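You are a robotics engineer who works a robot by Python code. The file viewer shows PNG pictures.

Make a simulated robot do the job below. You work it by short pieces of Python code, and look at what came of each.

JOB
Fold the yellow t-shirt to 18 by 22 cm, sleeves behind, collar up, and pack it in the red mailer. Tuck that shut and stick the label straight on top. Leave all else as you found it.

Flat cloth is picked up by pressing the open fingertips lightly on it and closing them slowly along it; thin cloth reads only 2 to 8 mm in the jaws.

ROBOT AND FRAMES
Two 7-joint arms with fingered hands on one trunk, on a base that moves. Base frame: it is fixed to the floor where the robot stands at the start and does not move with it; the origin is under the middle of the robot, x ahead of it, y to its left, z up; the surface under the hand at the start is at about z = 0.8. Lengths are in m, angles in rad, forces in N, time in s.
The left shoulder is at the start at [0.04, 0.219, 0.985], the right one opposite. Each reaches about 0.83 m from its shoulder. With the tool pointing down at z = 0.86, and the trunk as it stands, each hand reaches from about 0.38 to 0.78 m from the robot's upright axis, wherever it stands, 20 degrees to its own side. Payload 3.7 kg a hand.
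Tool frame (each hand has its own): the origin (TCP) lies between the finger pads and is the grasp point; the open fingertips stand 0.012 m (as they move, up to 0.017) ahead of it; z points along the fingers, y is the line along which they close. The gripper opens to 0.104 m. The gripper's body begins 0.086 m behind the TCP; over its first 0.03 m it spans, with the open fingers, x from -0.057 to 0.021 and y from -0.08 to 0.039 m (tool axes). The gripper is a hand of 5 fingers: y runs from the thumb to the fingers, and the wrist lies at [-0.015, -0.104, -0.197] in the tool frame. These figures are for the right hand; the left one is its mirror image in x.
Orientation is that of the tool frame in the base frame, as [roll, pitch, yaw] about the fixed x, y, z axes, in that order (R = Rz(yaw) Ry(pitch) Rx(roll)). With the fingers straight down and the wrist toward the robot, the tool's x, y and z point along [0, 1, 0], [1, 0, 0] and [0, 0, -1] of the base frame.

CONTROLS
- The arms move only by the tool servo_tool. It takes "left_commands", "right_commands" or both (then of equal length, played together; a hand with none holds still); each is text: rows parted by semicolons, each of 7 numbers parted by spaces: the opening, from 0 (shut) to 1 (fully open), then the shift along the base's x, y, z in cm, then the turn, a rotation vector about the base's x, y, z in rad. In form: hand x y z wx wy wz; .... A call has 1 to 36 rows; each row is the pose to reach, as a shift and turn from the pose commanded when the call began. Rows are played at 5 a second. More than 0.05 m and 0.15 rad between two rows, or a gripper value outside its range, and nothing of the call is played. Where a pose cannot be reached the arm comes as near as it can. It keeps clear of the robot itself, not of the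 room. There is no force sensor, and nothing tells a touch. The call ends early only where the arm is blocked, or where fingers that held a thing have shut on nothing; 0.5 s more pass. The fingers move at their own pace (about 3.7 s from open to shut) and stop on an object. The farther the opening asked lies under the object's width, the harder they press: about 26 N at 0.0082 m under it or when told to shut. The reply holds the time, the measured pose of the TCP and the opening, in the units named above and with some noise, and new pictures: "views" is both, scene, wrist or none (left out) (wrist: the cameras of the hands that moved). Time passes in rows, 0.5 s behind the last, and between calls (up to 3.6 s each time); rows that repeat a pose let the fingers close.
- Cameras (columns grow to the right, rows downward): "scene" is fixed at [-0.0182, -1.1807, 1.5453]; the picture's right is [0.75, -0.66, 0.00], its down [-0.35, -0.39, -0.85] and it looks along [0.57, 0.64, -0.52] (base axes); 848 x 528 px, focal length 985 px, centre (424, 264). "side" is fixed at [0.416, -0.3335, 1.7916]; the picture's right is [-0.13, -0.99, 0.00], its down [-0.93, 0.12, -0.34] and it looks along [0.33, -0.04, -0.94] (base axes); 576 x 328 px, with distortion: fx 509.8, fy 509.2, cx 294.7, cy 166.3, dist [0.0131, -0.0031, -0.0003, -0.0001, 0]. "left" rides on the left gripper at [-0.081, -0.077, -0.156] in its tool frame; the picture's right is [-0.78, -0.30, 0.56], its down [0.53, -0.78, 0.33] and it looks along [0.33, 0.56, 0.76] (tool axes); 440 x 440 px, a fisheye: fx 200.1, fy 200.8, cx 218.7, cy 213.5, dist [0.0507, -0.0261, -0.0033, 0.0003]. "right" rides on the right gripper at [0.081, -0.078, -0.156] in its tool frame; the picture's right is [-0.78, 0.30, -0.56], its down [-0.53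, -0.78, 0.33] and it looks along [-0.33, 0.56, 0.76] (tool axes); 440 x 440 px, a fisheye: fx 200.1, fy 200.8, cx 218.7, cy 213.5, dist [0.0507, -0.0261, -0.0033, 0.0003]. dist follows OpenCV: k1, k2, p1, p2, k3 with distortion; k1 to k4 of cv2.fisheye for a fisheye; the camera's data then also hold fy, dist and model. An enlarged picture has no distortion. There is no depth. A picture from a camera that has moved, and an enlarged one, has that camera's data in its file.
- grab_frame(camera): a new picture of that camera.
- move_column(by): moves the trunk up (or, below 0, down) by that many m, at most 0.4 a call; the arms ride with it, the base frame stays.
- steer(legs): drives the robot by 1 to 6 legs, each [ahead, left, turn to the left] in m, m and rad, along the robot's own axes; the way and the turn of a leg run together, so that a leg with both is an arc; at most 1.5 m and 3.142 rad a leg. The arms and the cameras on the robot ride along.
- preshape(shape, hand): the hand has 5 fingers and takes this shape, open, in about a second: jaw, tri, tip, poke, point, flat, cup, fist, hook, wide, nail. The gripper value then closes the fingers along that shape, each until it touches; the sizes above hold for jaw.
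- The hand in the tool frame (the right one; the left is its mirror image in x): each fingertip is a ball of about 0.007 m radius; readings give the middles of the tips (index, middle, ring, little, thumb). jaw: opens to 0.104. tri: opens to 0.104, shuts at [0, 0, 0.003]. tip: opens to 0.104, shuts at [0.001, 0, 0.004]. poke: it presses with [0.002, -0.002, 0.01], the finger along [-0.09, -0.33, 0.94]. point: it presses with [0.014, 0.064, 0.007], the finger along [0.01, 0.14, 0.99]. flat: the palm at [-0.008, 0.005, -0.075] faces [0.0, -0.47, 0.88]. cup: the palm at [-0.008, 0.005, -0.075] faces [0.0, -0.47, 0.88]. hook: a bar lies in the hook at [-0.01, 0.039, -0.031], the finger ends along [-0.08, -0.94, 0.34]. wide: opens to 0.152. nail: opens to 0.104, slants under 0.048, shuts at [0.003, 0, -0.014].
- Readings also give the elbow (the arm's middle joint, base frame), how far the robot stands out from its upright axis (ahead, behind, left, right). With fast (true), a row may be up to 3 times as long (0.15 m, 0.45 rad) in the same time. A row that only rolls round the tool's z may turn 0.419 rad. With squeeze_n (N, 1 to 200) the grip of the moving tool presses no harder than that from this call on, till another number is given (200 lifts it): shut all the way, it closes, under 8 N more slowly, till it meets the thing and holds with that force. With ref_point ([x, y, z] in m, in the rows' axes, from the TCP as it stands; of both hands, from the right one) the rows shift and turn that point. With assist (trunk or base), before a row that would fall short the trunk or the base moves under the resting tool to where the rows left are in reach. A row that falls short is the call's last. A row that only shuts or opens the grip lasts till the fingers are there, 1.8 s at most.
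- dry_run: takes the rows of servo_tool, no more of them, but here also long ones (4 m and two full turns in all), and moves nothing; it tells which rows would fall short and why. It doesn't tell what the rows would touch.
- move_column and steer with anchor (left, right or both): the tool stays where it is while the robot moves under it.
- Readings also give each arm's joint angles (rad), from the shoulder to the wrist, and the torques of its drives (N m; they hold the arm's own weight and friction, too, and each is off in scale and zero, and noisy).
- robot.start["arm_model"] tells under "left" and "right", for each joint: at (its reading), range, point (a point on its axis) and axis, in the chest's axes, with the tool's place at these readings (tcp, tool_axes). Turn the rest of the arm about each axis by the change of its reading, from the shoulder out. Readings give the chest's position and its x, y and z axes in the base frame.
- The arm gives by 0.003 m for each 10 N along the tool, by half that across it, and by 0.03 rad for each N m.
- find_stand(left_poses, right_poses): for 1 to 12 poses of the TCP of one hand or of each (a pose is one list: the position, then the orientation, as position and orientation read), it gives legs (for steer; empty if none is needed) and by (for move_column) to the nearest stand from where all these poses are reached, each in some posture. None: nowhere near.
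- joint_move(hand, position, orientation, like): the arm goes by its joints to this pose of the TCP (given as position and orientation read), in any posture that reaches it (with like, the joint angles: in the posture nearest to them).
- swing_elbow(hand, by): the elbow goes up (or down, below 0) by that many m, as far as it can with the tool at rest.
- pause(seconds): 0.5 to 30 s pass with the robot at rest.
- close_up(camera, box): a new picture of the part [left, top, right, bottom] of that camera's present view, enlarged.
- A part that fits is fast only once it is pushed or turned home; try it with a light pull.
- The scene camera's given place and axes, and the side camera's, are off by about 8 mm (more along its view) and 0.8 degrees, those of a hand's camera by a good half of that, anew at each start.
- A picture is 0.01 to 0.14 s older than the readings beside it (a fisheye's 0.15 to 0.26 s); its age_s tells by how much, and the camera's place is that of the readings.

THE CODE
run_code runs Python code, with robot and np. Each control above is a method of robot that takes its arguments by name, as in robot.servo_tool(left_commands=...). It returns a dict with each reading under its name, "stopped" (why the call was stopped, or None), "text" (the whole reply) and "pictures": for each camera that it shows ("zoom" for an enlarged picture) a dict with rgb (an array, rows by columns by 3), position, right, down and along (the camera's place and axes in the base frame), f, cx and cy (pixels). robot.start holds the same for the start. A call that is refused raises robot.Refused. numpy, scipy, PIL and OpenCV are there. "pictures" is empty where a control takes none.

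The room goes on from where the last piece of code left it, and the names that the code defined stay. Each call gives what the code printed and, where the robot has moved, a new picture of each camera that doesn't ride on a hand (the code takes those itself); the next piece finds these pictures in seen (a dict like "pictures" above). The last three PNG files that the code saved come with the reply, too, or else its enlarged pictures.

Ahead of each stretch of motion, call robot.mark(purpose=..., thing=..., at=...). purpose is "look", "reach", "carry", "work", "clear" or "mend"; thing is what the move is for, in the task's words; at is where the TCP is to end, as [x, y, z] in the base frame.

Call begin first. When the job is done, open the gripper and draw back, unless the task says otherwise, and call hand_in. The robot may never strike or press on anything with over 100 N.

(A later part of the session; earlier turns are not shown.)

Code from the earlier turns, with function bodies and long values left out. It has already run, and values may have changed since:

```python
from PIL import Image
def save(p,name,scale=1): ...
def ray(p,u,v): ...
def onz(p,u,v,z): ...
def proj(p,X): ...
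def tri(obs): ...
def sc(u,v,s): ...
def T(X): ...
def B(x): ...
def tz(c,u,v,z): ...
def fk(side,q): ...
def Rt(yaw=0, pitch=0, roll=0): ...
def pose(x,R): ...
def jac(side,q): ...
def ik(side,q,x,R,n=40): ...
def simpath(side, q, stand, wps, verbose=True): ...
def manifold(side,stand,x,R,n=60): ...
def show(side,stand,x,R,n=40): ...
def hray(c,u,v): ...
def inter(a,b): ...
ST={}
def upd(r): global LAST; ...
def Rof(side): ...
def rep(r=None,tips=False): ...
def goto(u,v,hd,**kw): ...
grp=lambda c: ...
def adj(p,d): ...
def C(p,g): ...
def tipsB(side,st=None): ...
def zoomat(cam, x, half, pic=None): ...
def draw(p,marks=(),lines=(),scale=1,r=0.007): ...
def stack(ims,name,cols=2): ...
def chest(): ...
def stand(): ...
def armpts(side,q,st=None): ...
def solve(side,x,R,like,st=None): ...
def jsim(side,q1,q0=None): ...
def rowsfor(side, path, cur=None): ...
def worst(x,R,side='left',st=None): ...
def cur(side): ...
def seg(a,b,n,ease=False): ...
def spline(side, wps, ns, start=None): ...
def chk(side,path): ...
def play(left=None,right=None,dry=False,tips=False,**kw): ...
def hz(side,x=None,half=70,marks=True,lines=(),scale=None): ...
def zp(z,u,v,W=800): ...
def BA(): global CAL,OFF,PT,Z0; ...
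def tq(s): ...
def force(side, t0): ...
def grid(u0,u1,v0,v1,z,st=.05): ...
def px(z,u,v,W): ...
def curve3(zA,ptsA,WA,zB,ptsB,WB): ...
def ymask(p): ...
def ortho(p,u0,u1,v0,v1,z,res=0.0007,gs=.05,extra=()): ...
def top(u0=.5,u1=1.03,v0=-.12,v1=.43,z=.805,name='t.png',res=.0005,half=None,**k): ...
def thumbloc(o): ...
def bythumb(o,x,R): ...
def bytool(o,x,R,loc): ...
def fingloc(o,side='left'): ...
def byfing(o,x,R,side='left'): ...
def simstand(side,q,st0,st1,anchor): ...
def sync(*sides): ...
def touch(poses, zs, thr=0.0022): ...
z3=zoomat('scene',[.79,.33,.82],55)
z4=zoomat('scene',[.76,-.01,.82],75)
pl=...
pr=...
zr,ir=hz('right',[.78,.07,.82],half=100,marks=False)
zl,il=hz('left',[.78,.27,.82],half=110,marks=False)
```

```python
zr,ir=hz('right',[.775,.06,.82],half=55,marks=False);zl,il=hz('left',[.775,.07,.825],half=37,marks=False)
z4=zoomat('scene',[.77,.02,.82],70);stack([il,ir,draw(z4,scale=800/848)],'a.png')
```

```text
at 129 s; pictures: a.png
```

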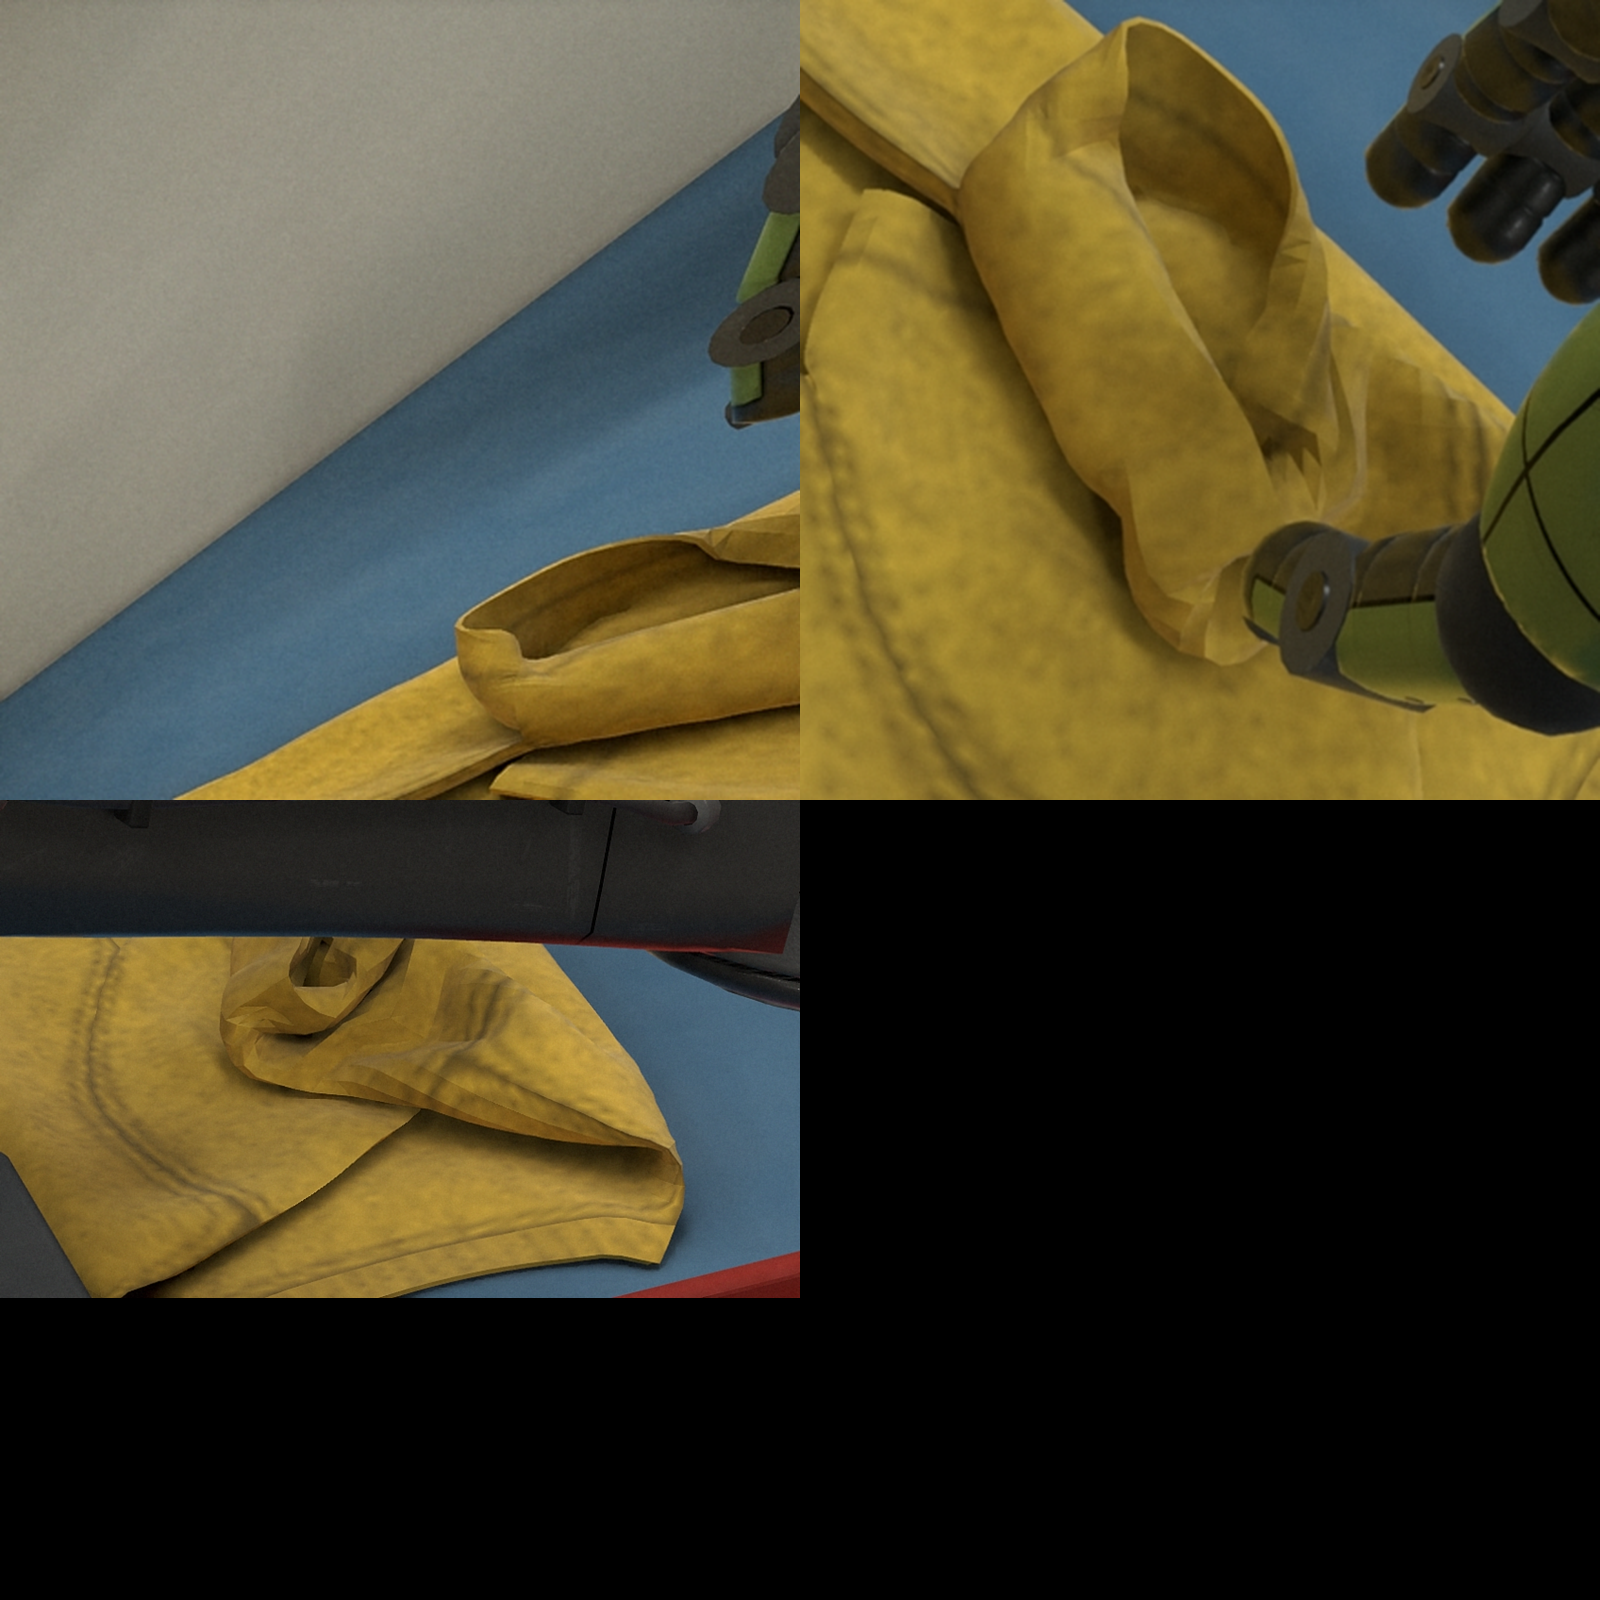

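```python
for a,b in [((458,625),(335,20)),((690,535),(500,215)),((525,745),(160,200))]:
    X,e=tri([(zl,*px(zl,*a,800)),(zr,*px(zr,*b,800))]);print(T(X),e)
X,e=tri([(z4,*px(z4,225,230,800)),(zr,*px(zr,400,660,800))]);print('sleeve bend',T(X),e)
for n,uv in dict(colF=(660,463),foldF=(678,350),flapX=(420,312),sholN=(120,497)).items(): print(n,T(onz(z4,*px(z4,*uv,800),.806 if n=='colF' else .815)))
```

```text
[0.8012 0.1161 0.8542] [0.0039, 0.0039]
[0.7963 0.0694 0.8484] [0.0032, 0.0032]
[0.7737 0.1181 0.8163] [0.0036, 0.0036]
sleeve bend [0.7271 0.0369 0.8261] [0.0024, 0.0024]
colF [ 0.7966 -0.0794  0.806 ]
foldF [ 0.8169 -0.0464  0.815 ]
flapX [ 0.7659 -0.0023  0.815 ]
sholN [ 0.6673 -0.0518  0.815 ]
at 129 s; pictures: none, as the robot has not moved
```

```python
robot.mark(purpose='work',thing='yellow t-shirt: lay the far sleeve flat',at=list(map(float,B([.725,.085,.832]))))
Rc_=Rt(12,3)
pr=spline('right',[(.3,[.797,.088,.872],Rc_),(.28,[.799,.09,.839],Rc_)],[4,3])+seg((.28,[.799,.09,.839],Rc_),(0,[.797,.09,.839],Rc_),6)
pr+=[pr[-1]]
play(None,pr,dry=True)
r=play(None,pr,tips=True)
zr,ir=hz('right',half=70,marks=False);zl,il=hz('left',[.785,.08,.83],half=37,marks=False);stack([il,ir],'a.png')
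```

```text
14 rows {'right': (np.float64(0.022), 0.053)} ['every row is in reach'] worst elbow v 
t 133.5 base [ 0.2745 -0.1342] hd 34.7 chest z 1.1382 out [0.71, 0.36, 0.45, 0.41]
  left [0.7565 0.33   0.8783] op 0.035 elb [0.288 0.319 0.976] q [ 0.91  0.54 -0.9   1.45  0.71 -0.71  0.3 ]
     tips [[-0.0065, 0.0252, 0.0034], [0.0113, 0.0245, 0.0038], [0.0277, 0.0251, -0.0002], [0.0436, 0.027, -0.0115], [0.0012, -0.0267, 0.0034]] tq [15.82, 4.08, 8.49, 4.85, -0.12, 1.17, -0.12]
  right [0.7967 0.0907 0.839 ] op 0.0 elb [ 0.734 -0.239  1.049] q [ 1.25  0.47 -1.49  1.67  0.58 -1.56  1.61]
     tips [[0.0072, 0.0052, 0.005], [-0.0112, 0.002, 0.0039], [-0.0276, 0.0, 0.001], [-0.0422, 0.0021, -0.0129], [-0.0004, -0.0052, 0.004]] tq [18.58, 0.19, 4.54, 0.68, -0.81, -0.07, -0.04]
   right err mm [-0.3  0.7  0. ] rot [ 0.    -0.002  0.002]
at 134 s; pictures: scene, side, a.png
```

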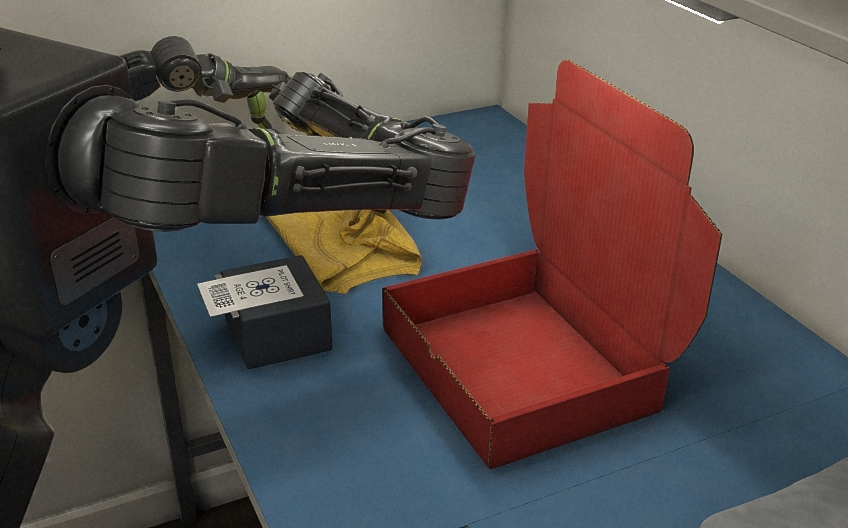

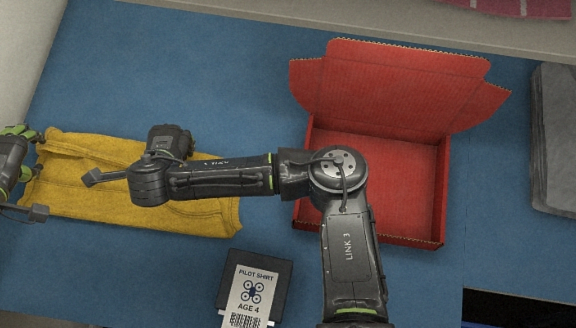

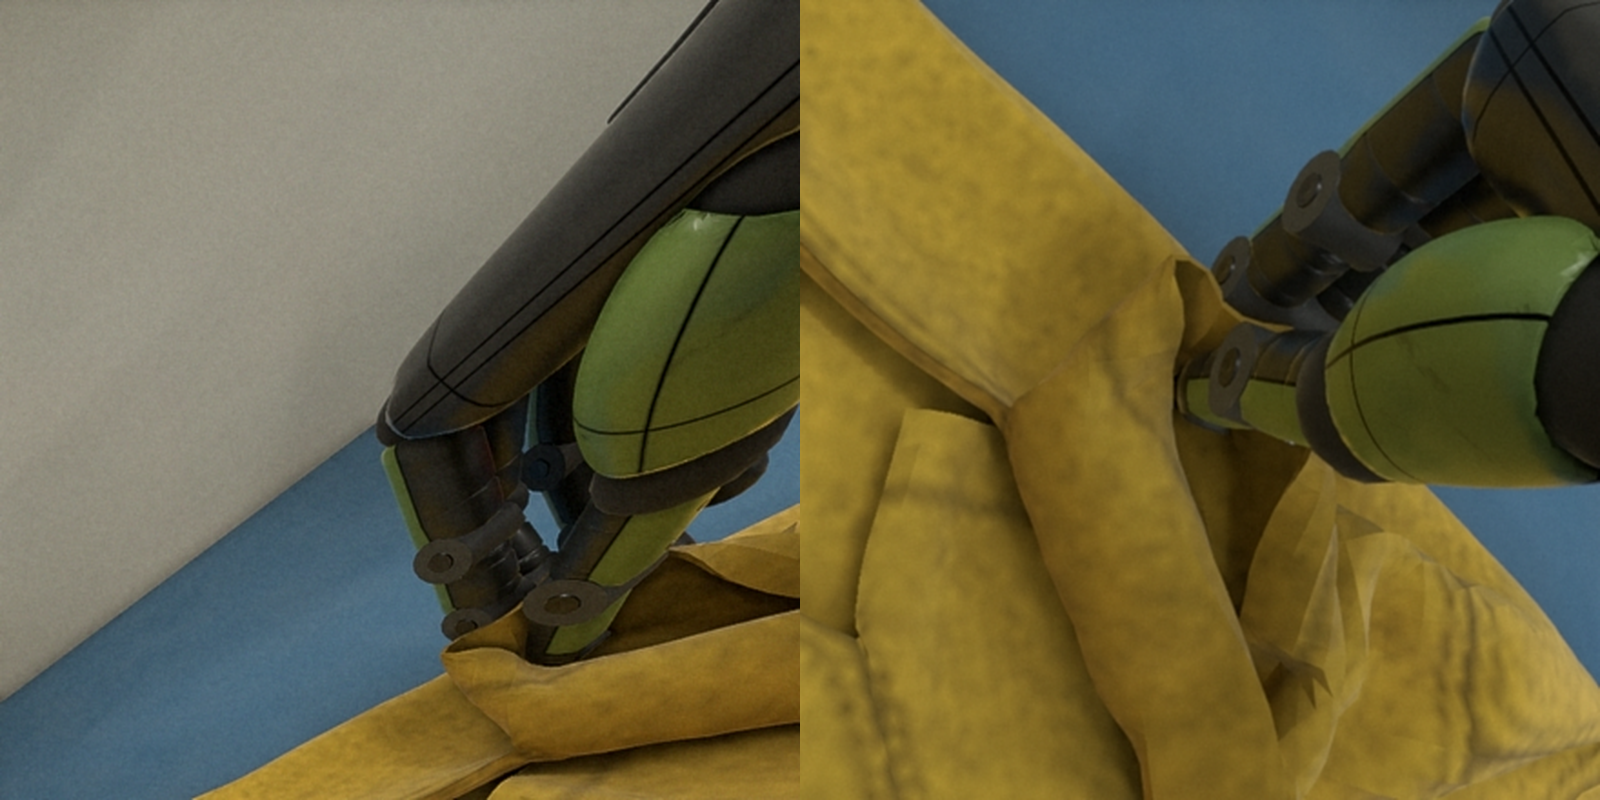

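```python
pr=spline('right',[(0,[.77,.088,.856],Rt(14,10)),(0,[.732,.086,.836],Rt(16,20))],[4,4])
pr+=spline('right',[bythumb(.3,[.72,.083,.833],Rt(16,20)),bythumb(.4,[.70,.078,.84],Rt(20,20)),bythumb(.5,[.705,.06,.875],Rt(30,15))],[6,2,3],start=pr[-1])
play(None,pr,dry=True)
r=play(None,pr)
zr,ir=hz('right',[.76,.05,.82],half=100,marks=False);zl,il=hz('left',[.75,.09,.82],half=45,marks=False);z4=zoomat('scene',[.75,.0,.82],80);stack([il,ir,draw(z4,scale=800/848)],'a.png')
```

```text
19 rows {'right': (np.float64(0.016), 0.065)} ['every row is in reach'] worst elbow v 
t 138.7 base [ 0.2745 -0.1342] hd 34.7 chest z 1.138 out [0.71, 0.36, 0.45, 0.44]
  left [0.7565 0.33   0.8782] op 0.035 elb [0.288 0.319 0.976] q [ 0.91  0.54 -0.9   1.45  0.71 -0.71  0.3 ]
  right [0.7314 0.0771 0.8872] op 0.0507 elb [ 0.744 -0.271  1.074] q [ 1.34  0.58 -1.63  2.1   0.4  -1.57  1.64]
   right err mm [-1.4  1.   0.5] rot [ 0.002 -0.004  0.002]
at 139 s; pictures: scene, side, a.png
```

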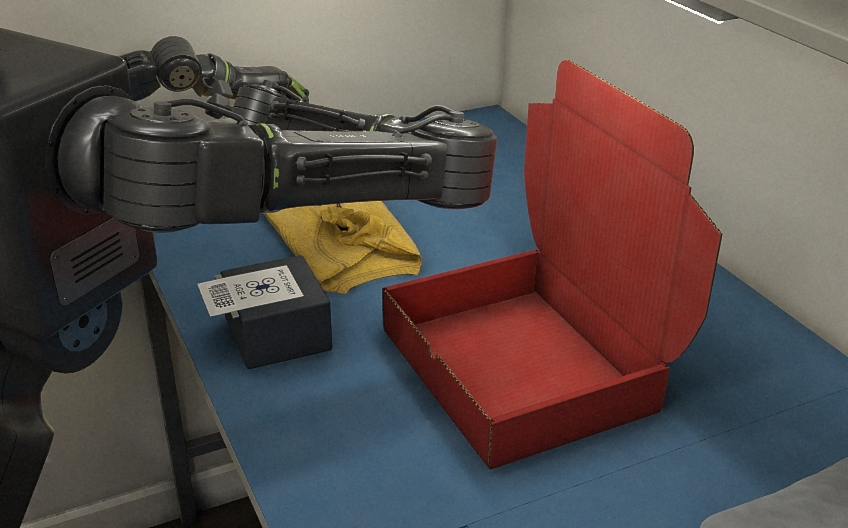

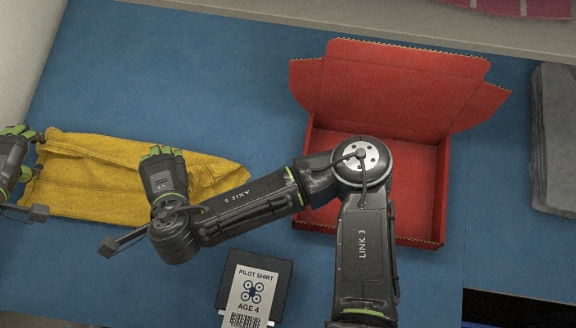

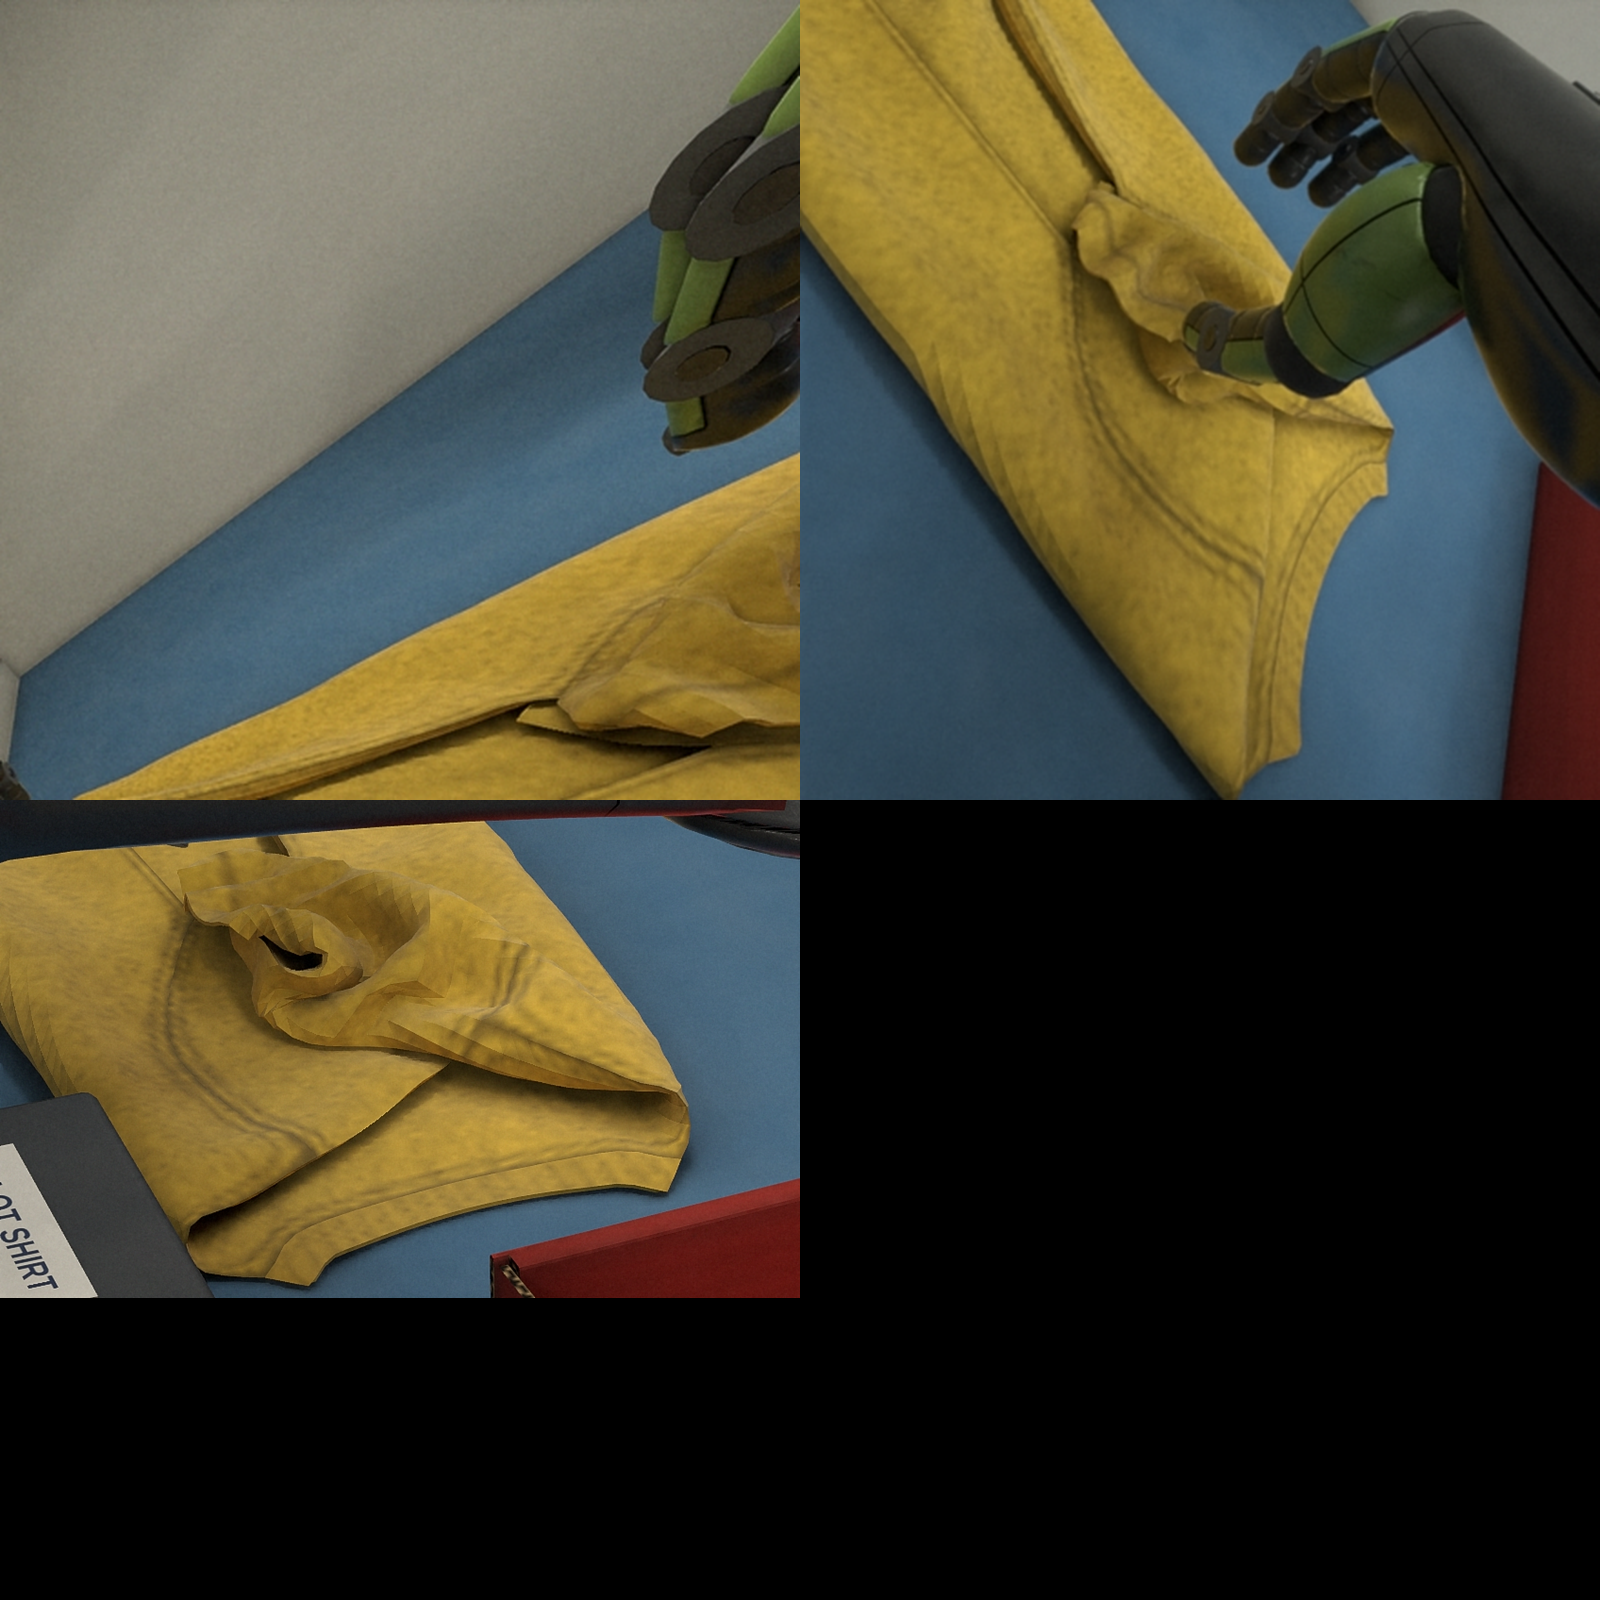

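```python
Rl=Rt(-8,5,0)
Lw=[(.3,[.69,.15,.89],Rt(0,12)),(.3,[.668,-.038,.85],Rl),(.3,[.668,-.038,.815],Rl),(0,[.68,-.03,.86],Rl),(0,[.68,.15,.93],Rt(0,5)),(0,[.68,.325,.85],Rt(10,8,0))]
Rw=[(.5,[.79,-.02,.90],Rt(65,18)),bythumb(.55,[.76,-.10,.83],Rt(90,28)),bythumb(.55,[.76,-.05,.81],Rt(90,28)),bythumb(.0,[.808,-.025,.82],Rt(90,25)),(0,[.808,.15,.93],Rt(85,15)),(0,[.808,.31,.85],Rt(75,15)),(.2,[.808,.37,.85],Rt(70,25))]
for st in [stand(),stand()[:3]+(1.08,),(.285,-.11,35,1.08)]:
    print(np.round(st,3))
    simpath('left',ST['left_joint angles'],st,[(w[1],w[2]) for w in Lw])
    simpath('right',ST['right_joint angles'],st,[(w[1],w[2]) for w in Rw])
for w in Rw[1:4]: print('rcam',T(B(w[1])+w[2]@[.081,-.078,-.156]))
```

```text
[ 0.275 -0.134 34.692  1.138]
left [0.69 0.15 0.89] err 0.000 0.00 elb [0.31 0.3  0.96] maxv 0.32 wr [0.55 0.16 1.06] [ 0.9  0.4 -1.   1.9  0.6 -1.2  0.6]
left [ 0.67 -0.04  0.85] err 0.000 0.00 elb [0.38 0.21 0.93] maxv 0.29 wr [ 0.55 -0.01  1.04] [ 0.8  0.1 -1.2  1.9  0.4 -1.5  0.7]
left [ 0.67 -0.04  0.82] err 0.000 0.00 elb [0.37 0.21 0.92] maxv 0.21 wr [ 0.55 -0.01  1.  ] [ 0.8  0.1 -1.3  1.8  0.3 -1.4  0.7]
left [ 0.68 -0.03  0.86] err 0.000 0.00 elb [0.39 0.21 0.94] maxv 0.21 wr [0.56 0.   1.05] [ 0.9  0.1 -1.2  1.9  0.4 -1.4  0.7]
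left [0.68 0.15 0.93] err 0.000 0.00 elb [0.34 0.3  0.98] maxv 0.30 wr [0.56 0.16 1.12] [ 1.   0.4 -0.9  1.9  0.7 -1.5  0.5]
left [0.68 0.32 0.85] err 0.000 0.00 elb [0.26 0.33 0.97] maxv 0.33 wr [0.55 0.32 1.03] [ 0.9  0.6 -0.8  1.6  0.8 -1.1  0.3]
right [ 0.79 -0.02  0.9 ] err 0.000 0.00 elb [ 0.7  -0.45  1.13] maxv -0.32 wr [ 0.74 -0.17  1.06] [ 1.5  1.2 -1.8  2.1  0.7 -0.5  0.8]
right [ 0.76 -0.07  0.85] err 0.000 0.00 elb [ 0.69 -0.47  1.16] maxv -0.46 wr [ 0.78 -0.25  0.98] [ 1.9  1.2 -2.5  1.9  0.5  0.3  0.7]
right [ 0.76 -0.02  0.83] err 0.000 0.00 elb [ 0.72 -0.43  1.13] maxv -0.43 wr [ 0.77 -0.2   0.95] [ 1.6  1.1 -2.3  1.8  0.7  0.3  0.6]
right [ 0.81 -0.02  0.83] err 0.000 0.00 elb [ 0.73 -0.39  1.16] maxv -0.39 wr [ 0.82 -0.2   0.96] [ 1.7  1.  -2.4  1.7  0.7  0.4  0.8]
right [0.81 0.15 0.93] err 0.010 0.02 elb [ 0.72 -0.23  1.26] maxv -0.23 wr [0.81 0.   1.1 ] [ 2.   0.4 -2.5  1.5  0.5  0.2  1.6]
right [0.81 0.31 0.85] err 0.003 0.01 elb [ 0.66 -0.07  1.14] maxv -0.07 wr [0.78 0.16 1.01] [ 1.6 -0.1 -2.5  0.7  0.   0.2  2.4]
right [0.81 0.37 0.85] err 0.000 0.00 elb [ 0.62 -0.04  1.08] maxv -0.04 wr [0.76 0.2  0.98] [ 1.4 -0.3 -2.5  0.3  0.   0.2  2.3]
[ 0.275 -0.134 34.692  1.08 ]
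left [0.69 0.15 0.89] err 0.000 0.00 elb [0.33 0.31 0.93] maxv 0.32 wr [0.55 0.16 1.06] [ 1.   0.4 -1.   1.9  0.7 -1.3  0.6]
left [ 0.67 -0.04  0.85] err 0.000 0.00 elb [0.41 0.22 0.91] maxv 0.30 wr [ 0.55 -0.01  1.04] [ 1.   0.  -1.2  1.9  0.5 -1.6  0.8]
left [ 0.67 -0.04  0.82] err 0.000 0.00 elb [0.39 0.22 0.9 ] maxv 0.22 wr [ 0.55 -0.01  1.  ] [ 0.9  0.1 -1.3  1.9  0.5 -1.5  0.8]
left [ 0.68 -0.03  0.86] err 0.000 0.00 elb [0.41 0.22 0.92] maxv 0.22 wr [0.56 0.   1.05] [ 1.   0.  -1.2  1.9  0.6 -1.5  0.8]
left [0.68 0.15 0.93] err 0.000 0.00 elb [0.36 0.31 0.96] maxv 0.31 wr [0.56 0.16 1.12] [ 1.1  0.4 -0.9  1.9  0.8 -1.5  0.6]
left [0.68 0.32 0.85] err 0.000 0.00 elb [0.27 0.34 0.94] maxv 0.34 wr [0.55 0.32 1.03] [ 1.   0.6 -0.8  1.6  0.8 -1.2  0.3]
right [ 0.79 -0.02  0.9 ] err 0.000 0.00 elb [ 0.7  -0.46  1.08] maxv -0.31 wr [ 0.74 -0.17  1.06] [ 1.6  1.2 -1.7  2.1  1.  -0.6  0.7]
right [ 0.76 -0.07  0.85] err 0.000 0.00 elb [ 0.66 -0.51  1.06] maxv -0.48 wr [ 0.78 -0.25  0.97] [ 1.3  1.4 -1.6  2.   2.5 -0.4 -1.2]
right [ 0.76 -0.02  0.83] err 0.000 0.00 elb [ 0.69 -0.47  1.05] maxv -0.47 wr [ 0.78 -0.2   0.95] [ 1.3  1.3 -1.7  1.9  2.4 -0.2 -1.1]
right [ 0.81 -0.02  0.83] err 0.000 0.00 elb [ 0.7  -0.45  1.05] maxv -0.45 wr [ 0.82 -0.2   0.96] [ 1.3  1.2 -1.7  1.8  2.4 -0.4 -1.1]
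right [0.81 0.15 0.93] err 0.000 0.00 elb [ 0.74 -0.28  1.16] maxv -0.28 wr [ 0.81 -0.    1.09] [ 1.9  0.6 -2.1  1.5  2.1 -0.4 -0.3]
right [0.81 0.31 0.85] err 0.000 0.00 elb [ 0.69 -0.1   1.1 ] maxv -0.10 wr [0.78 0.16 1.01] [ 1.7  0.  -2.1  0.8  2.1 -0.3 -0.1]
right [0.81 0.37 0.85] err 0.000 0.00 elb [ 0.65 -0.06  1.07] maxv -0.06 wr [0.76 0.2  0.98] [ 1.6 -0.1 -2.2  0.6  2.1 -0.2  0. ]
[ 0.285 -0.11  35.     1.08 ]
left [0.69 0.15 0.89] err 0.000 0.00 elb [0.34 0.33 0.93] maxv 0.35 wr [0.55 0.16 1.06] [ 1.   0.4 -1.   2.   0.6 -1.4  0.6]
left [ 0.67 -0.04  0.85] err 0.000 0.00 elb [0.42 0.22 0.91] maxv 0.32 wr [ 0.55 -0.01  1.04] [ 1.  -0.  -1.2  2.   0.5 -1.6  0.8]
left [ 0.67 -0.04  0.82] err 0.000 0.00 elb [0.41 0.23 0.89] maxv 0.23 wr [ 0.55 -0.01  1.  ] [ 0.9  0.  -1.3  1.9  0.4 -1.5  0.8]
left [ 0.68 -0.03  0.86] err 0.000 0.00 elb [0.43 0.23 0.92] maxv 0.23 wr [0.56 0.   1.05] [ 1.  -0.  -1.2  1.9  0.5 -1.6  0.8]
left [0.68 0.15 0.93] err 0.000 0.00 elb [0.37 0.32 0.95] maxv 0.32 wr [0.56 0.16 1.12] [ 1.1  0.3 -0.9  1.9  0.8 -1.6  0.6]
left [0.68 0.32 0.85] err 0.000 0.00 elb [0.28 0.36 0.93] maxv 0.36 wr [0.55 0.32 1.03] [ 0.9  0.6 -0.8  1.7  0.8 -1.2  0.4]
right [ 0.79 -0.02  0.9 ] err 0.000 0.00 elb [ 0.69 -0.46  1.08] maxv -0.28 wr [ 0.74 -0.17  1.06] [ 1.6  1.3 -1.7  2.2  1.  -0.6  0.6]
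right [ 0.76 -0.07  0.85] err 0.000 0.00 elb [ 0.65 -0.5   1.07] maxv -0.48 wr [ 0.77 -0.25  0.98] [ 1.4  1.5 -1.7  2.1  2.6 -0.4 -1.3]
right [ 0.76 -0.02  0.83] err 0.000 0.00 elb [ 0.69 -0.46  1.06] maxv -0.46 wr [ 0.78 -0.2   0.95] [ 1.4  1.3 -1.8  2.   2.5 -0.2 -1.3]
right [ 0.81 -0.02  0.83] err 0.000 0.00 elb [ 0.7  -0.45  1.06] maxv -0.45 wr [ 0.82 -0.2   0.96] [ 1.4  1.3 -1.8  1.8  2.5 -0.4 -1.2]
right [0.81 0.15 0.93] err 0.000 0.00 elb [ 0.74 -0.27  1.19] maxv -0.27 wr [ 0.81 -0.    1.09] [ 2.   0.6 -2.2  1.6  2.2 -0.3 -0.3]
right [0.81 0.31 0.85] err 0.000 0.00 elb [ 0.7  -0.09  1.14] maxv -0.09 wr [0.78 0.16 1.01] [ 1.8  0.1 -2.4  1.   2.2 -0.2  0. ]
right [0.81 0.37 0.85] err 0.021 0.05 elb [ 0.66 -0.04  1.13] maxv -0.04 wr [0.75 0.2  0.99] [ 1.8 -0.1 -2.5  0.9  2.6  0.1 -0.1]
rcam [ 0.679  -0.2112  0.951 ]
rcam [ 0.679  -0.1612  0.931 ]
rcam [ 0.727  -0.1556  0.9345]
at 139 s; pictures: none, as the robot has not moved
```

```python
import inspect
top(0.6,0.95,-0.2,0.45,0.81)
```

```text
at 139 s; pictures: t.png
```

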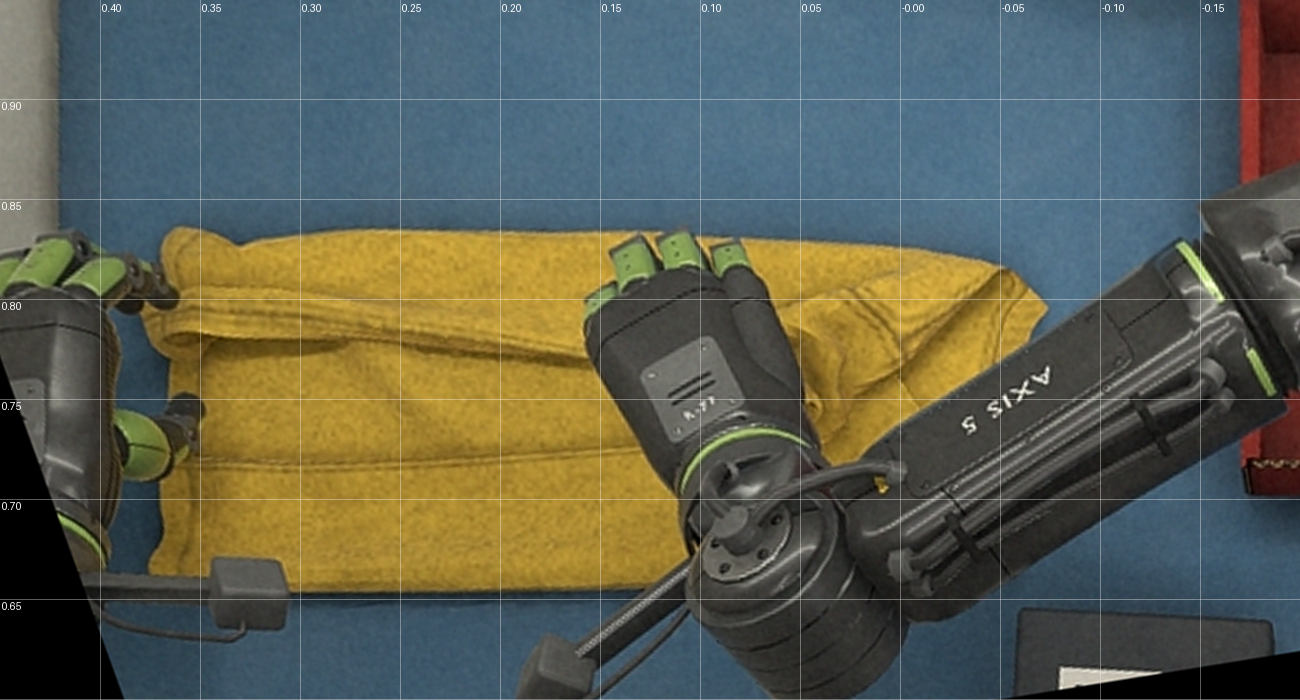

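```python
s=robot.grab_frame(camera='scene')['pictures']['scene'];Image.fromarray(s['rgb']).resize((1272,792)).save('s.png')
z=zoomat('scene',[0.74,-0.02,0.82],110);draw(z,scale=1200/z['rgb'].shape[1]).save('a.png')
l=robot.grab_frame(camera='left')['pictures']['left'];r=robot.grab_frame(camera='right')['pictures']['right']
stack([Image.fromarray(l['rgb']).resize((800,800)),Image.fromarray(r['rgb']).resize((800,800))],'b.png')
rep();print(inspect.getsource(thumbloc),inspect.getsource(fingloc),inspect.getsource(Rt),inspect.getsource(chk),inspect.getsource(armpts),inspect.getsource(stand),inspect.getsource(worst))
```

```text
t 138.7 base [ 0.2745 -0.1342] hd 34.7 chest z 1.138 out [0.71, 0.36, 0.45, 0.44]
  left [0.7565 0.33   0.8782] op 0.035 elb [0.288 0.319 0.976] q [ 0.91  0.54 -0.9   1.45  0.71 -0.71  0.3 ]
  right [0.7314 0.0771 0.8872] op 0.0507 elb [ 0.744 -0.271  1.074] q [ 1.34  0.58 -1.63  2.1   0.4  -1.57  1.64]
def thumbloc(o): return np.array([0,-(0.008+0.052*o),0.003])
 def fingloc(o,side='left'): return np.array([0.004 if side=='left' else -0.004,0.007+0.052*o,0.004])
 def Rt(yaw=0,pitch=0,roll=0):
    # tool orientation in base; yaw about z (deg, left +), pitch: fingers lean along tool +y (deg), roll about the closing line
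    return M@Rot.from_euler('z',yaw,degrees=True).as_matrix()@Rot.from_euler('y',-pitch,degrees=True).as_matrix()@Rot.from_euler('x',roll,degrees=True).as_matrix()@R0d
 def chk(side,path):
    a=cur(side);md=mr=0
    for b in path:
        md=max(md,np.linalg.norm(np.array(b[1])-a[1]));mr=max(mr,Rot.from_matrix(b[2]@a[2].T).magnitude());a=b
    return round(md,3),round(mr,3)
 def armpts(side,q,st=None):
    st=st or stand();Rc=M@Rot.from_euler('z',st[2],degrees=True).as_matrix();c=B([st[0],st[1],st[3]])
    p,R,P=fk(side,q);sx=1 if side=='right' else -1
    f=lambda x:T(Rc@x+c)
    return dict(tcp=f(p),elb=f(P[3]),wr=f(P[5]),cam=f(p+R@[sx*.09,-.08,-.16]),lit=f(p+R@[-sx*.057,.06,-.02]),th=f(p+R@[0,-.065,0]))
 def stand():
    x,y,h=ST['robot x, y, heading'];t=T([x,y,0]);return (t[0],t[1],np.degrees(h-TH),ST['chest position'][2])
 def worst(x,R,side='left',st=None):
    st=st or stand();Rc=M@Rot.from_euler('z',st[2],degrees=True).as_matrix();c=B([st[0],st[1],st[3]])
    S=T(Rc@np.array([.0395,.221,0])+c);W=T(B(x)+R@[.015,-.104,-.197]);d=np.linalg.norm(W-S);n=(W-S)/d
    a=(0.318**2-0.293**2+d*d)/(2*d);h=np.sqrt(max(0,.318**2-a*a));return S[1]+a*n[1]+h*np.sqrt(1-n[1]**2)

at 139 s; pictures: s.png, a.png, b.png
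```

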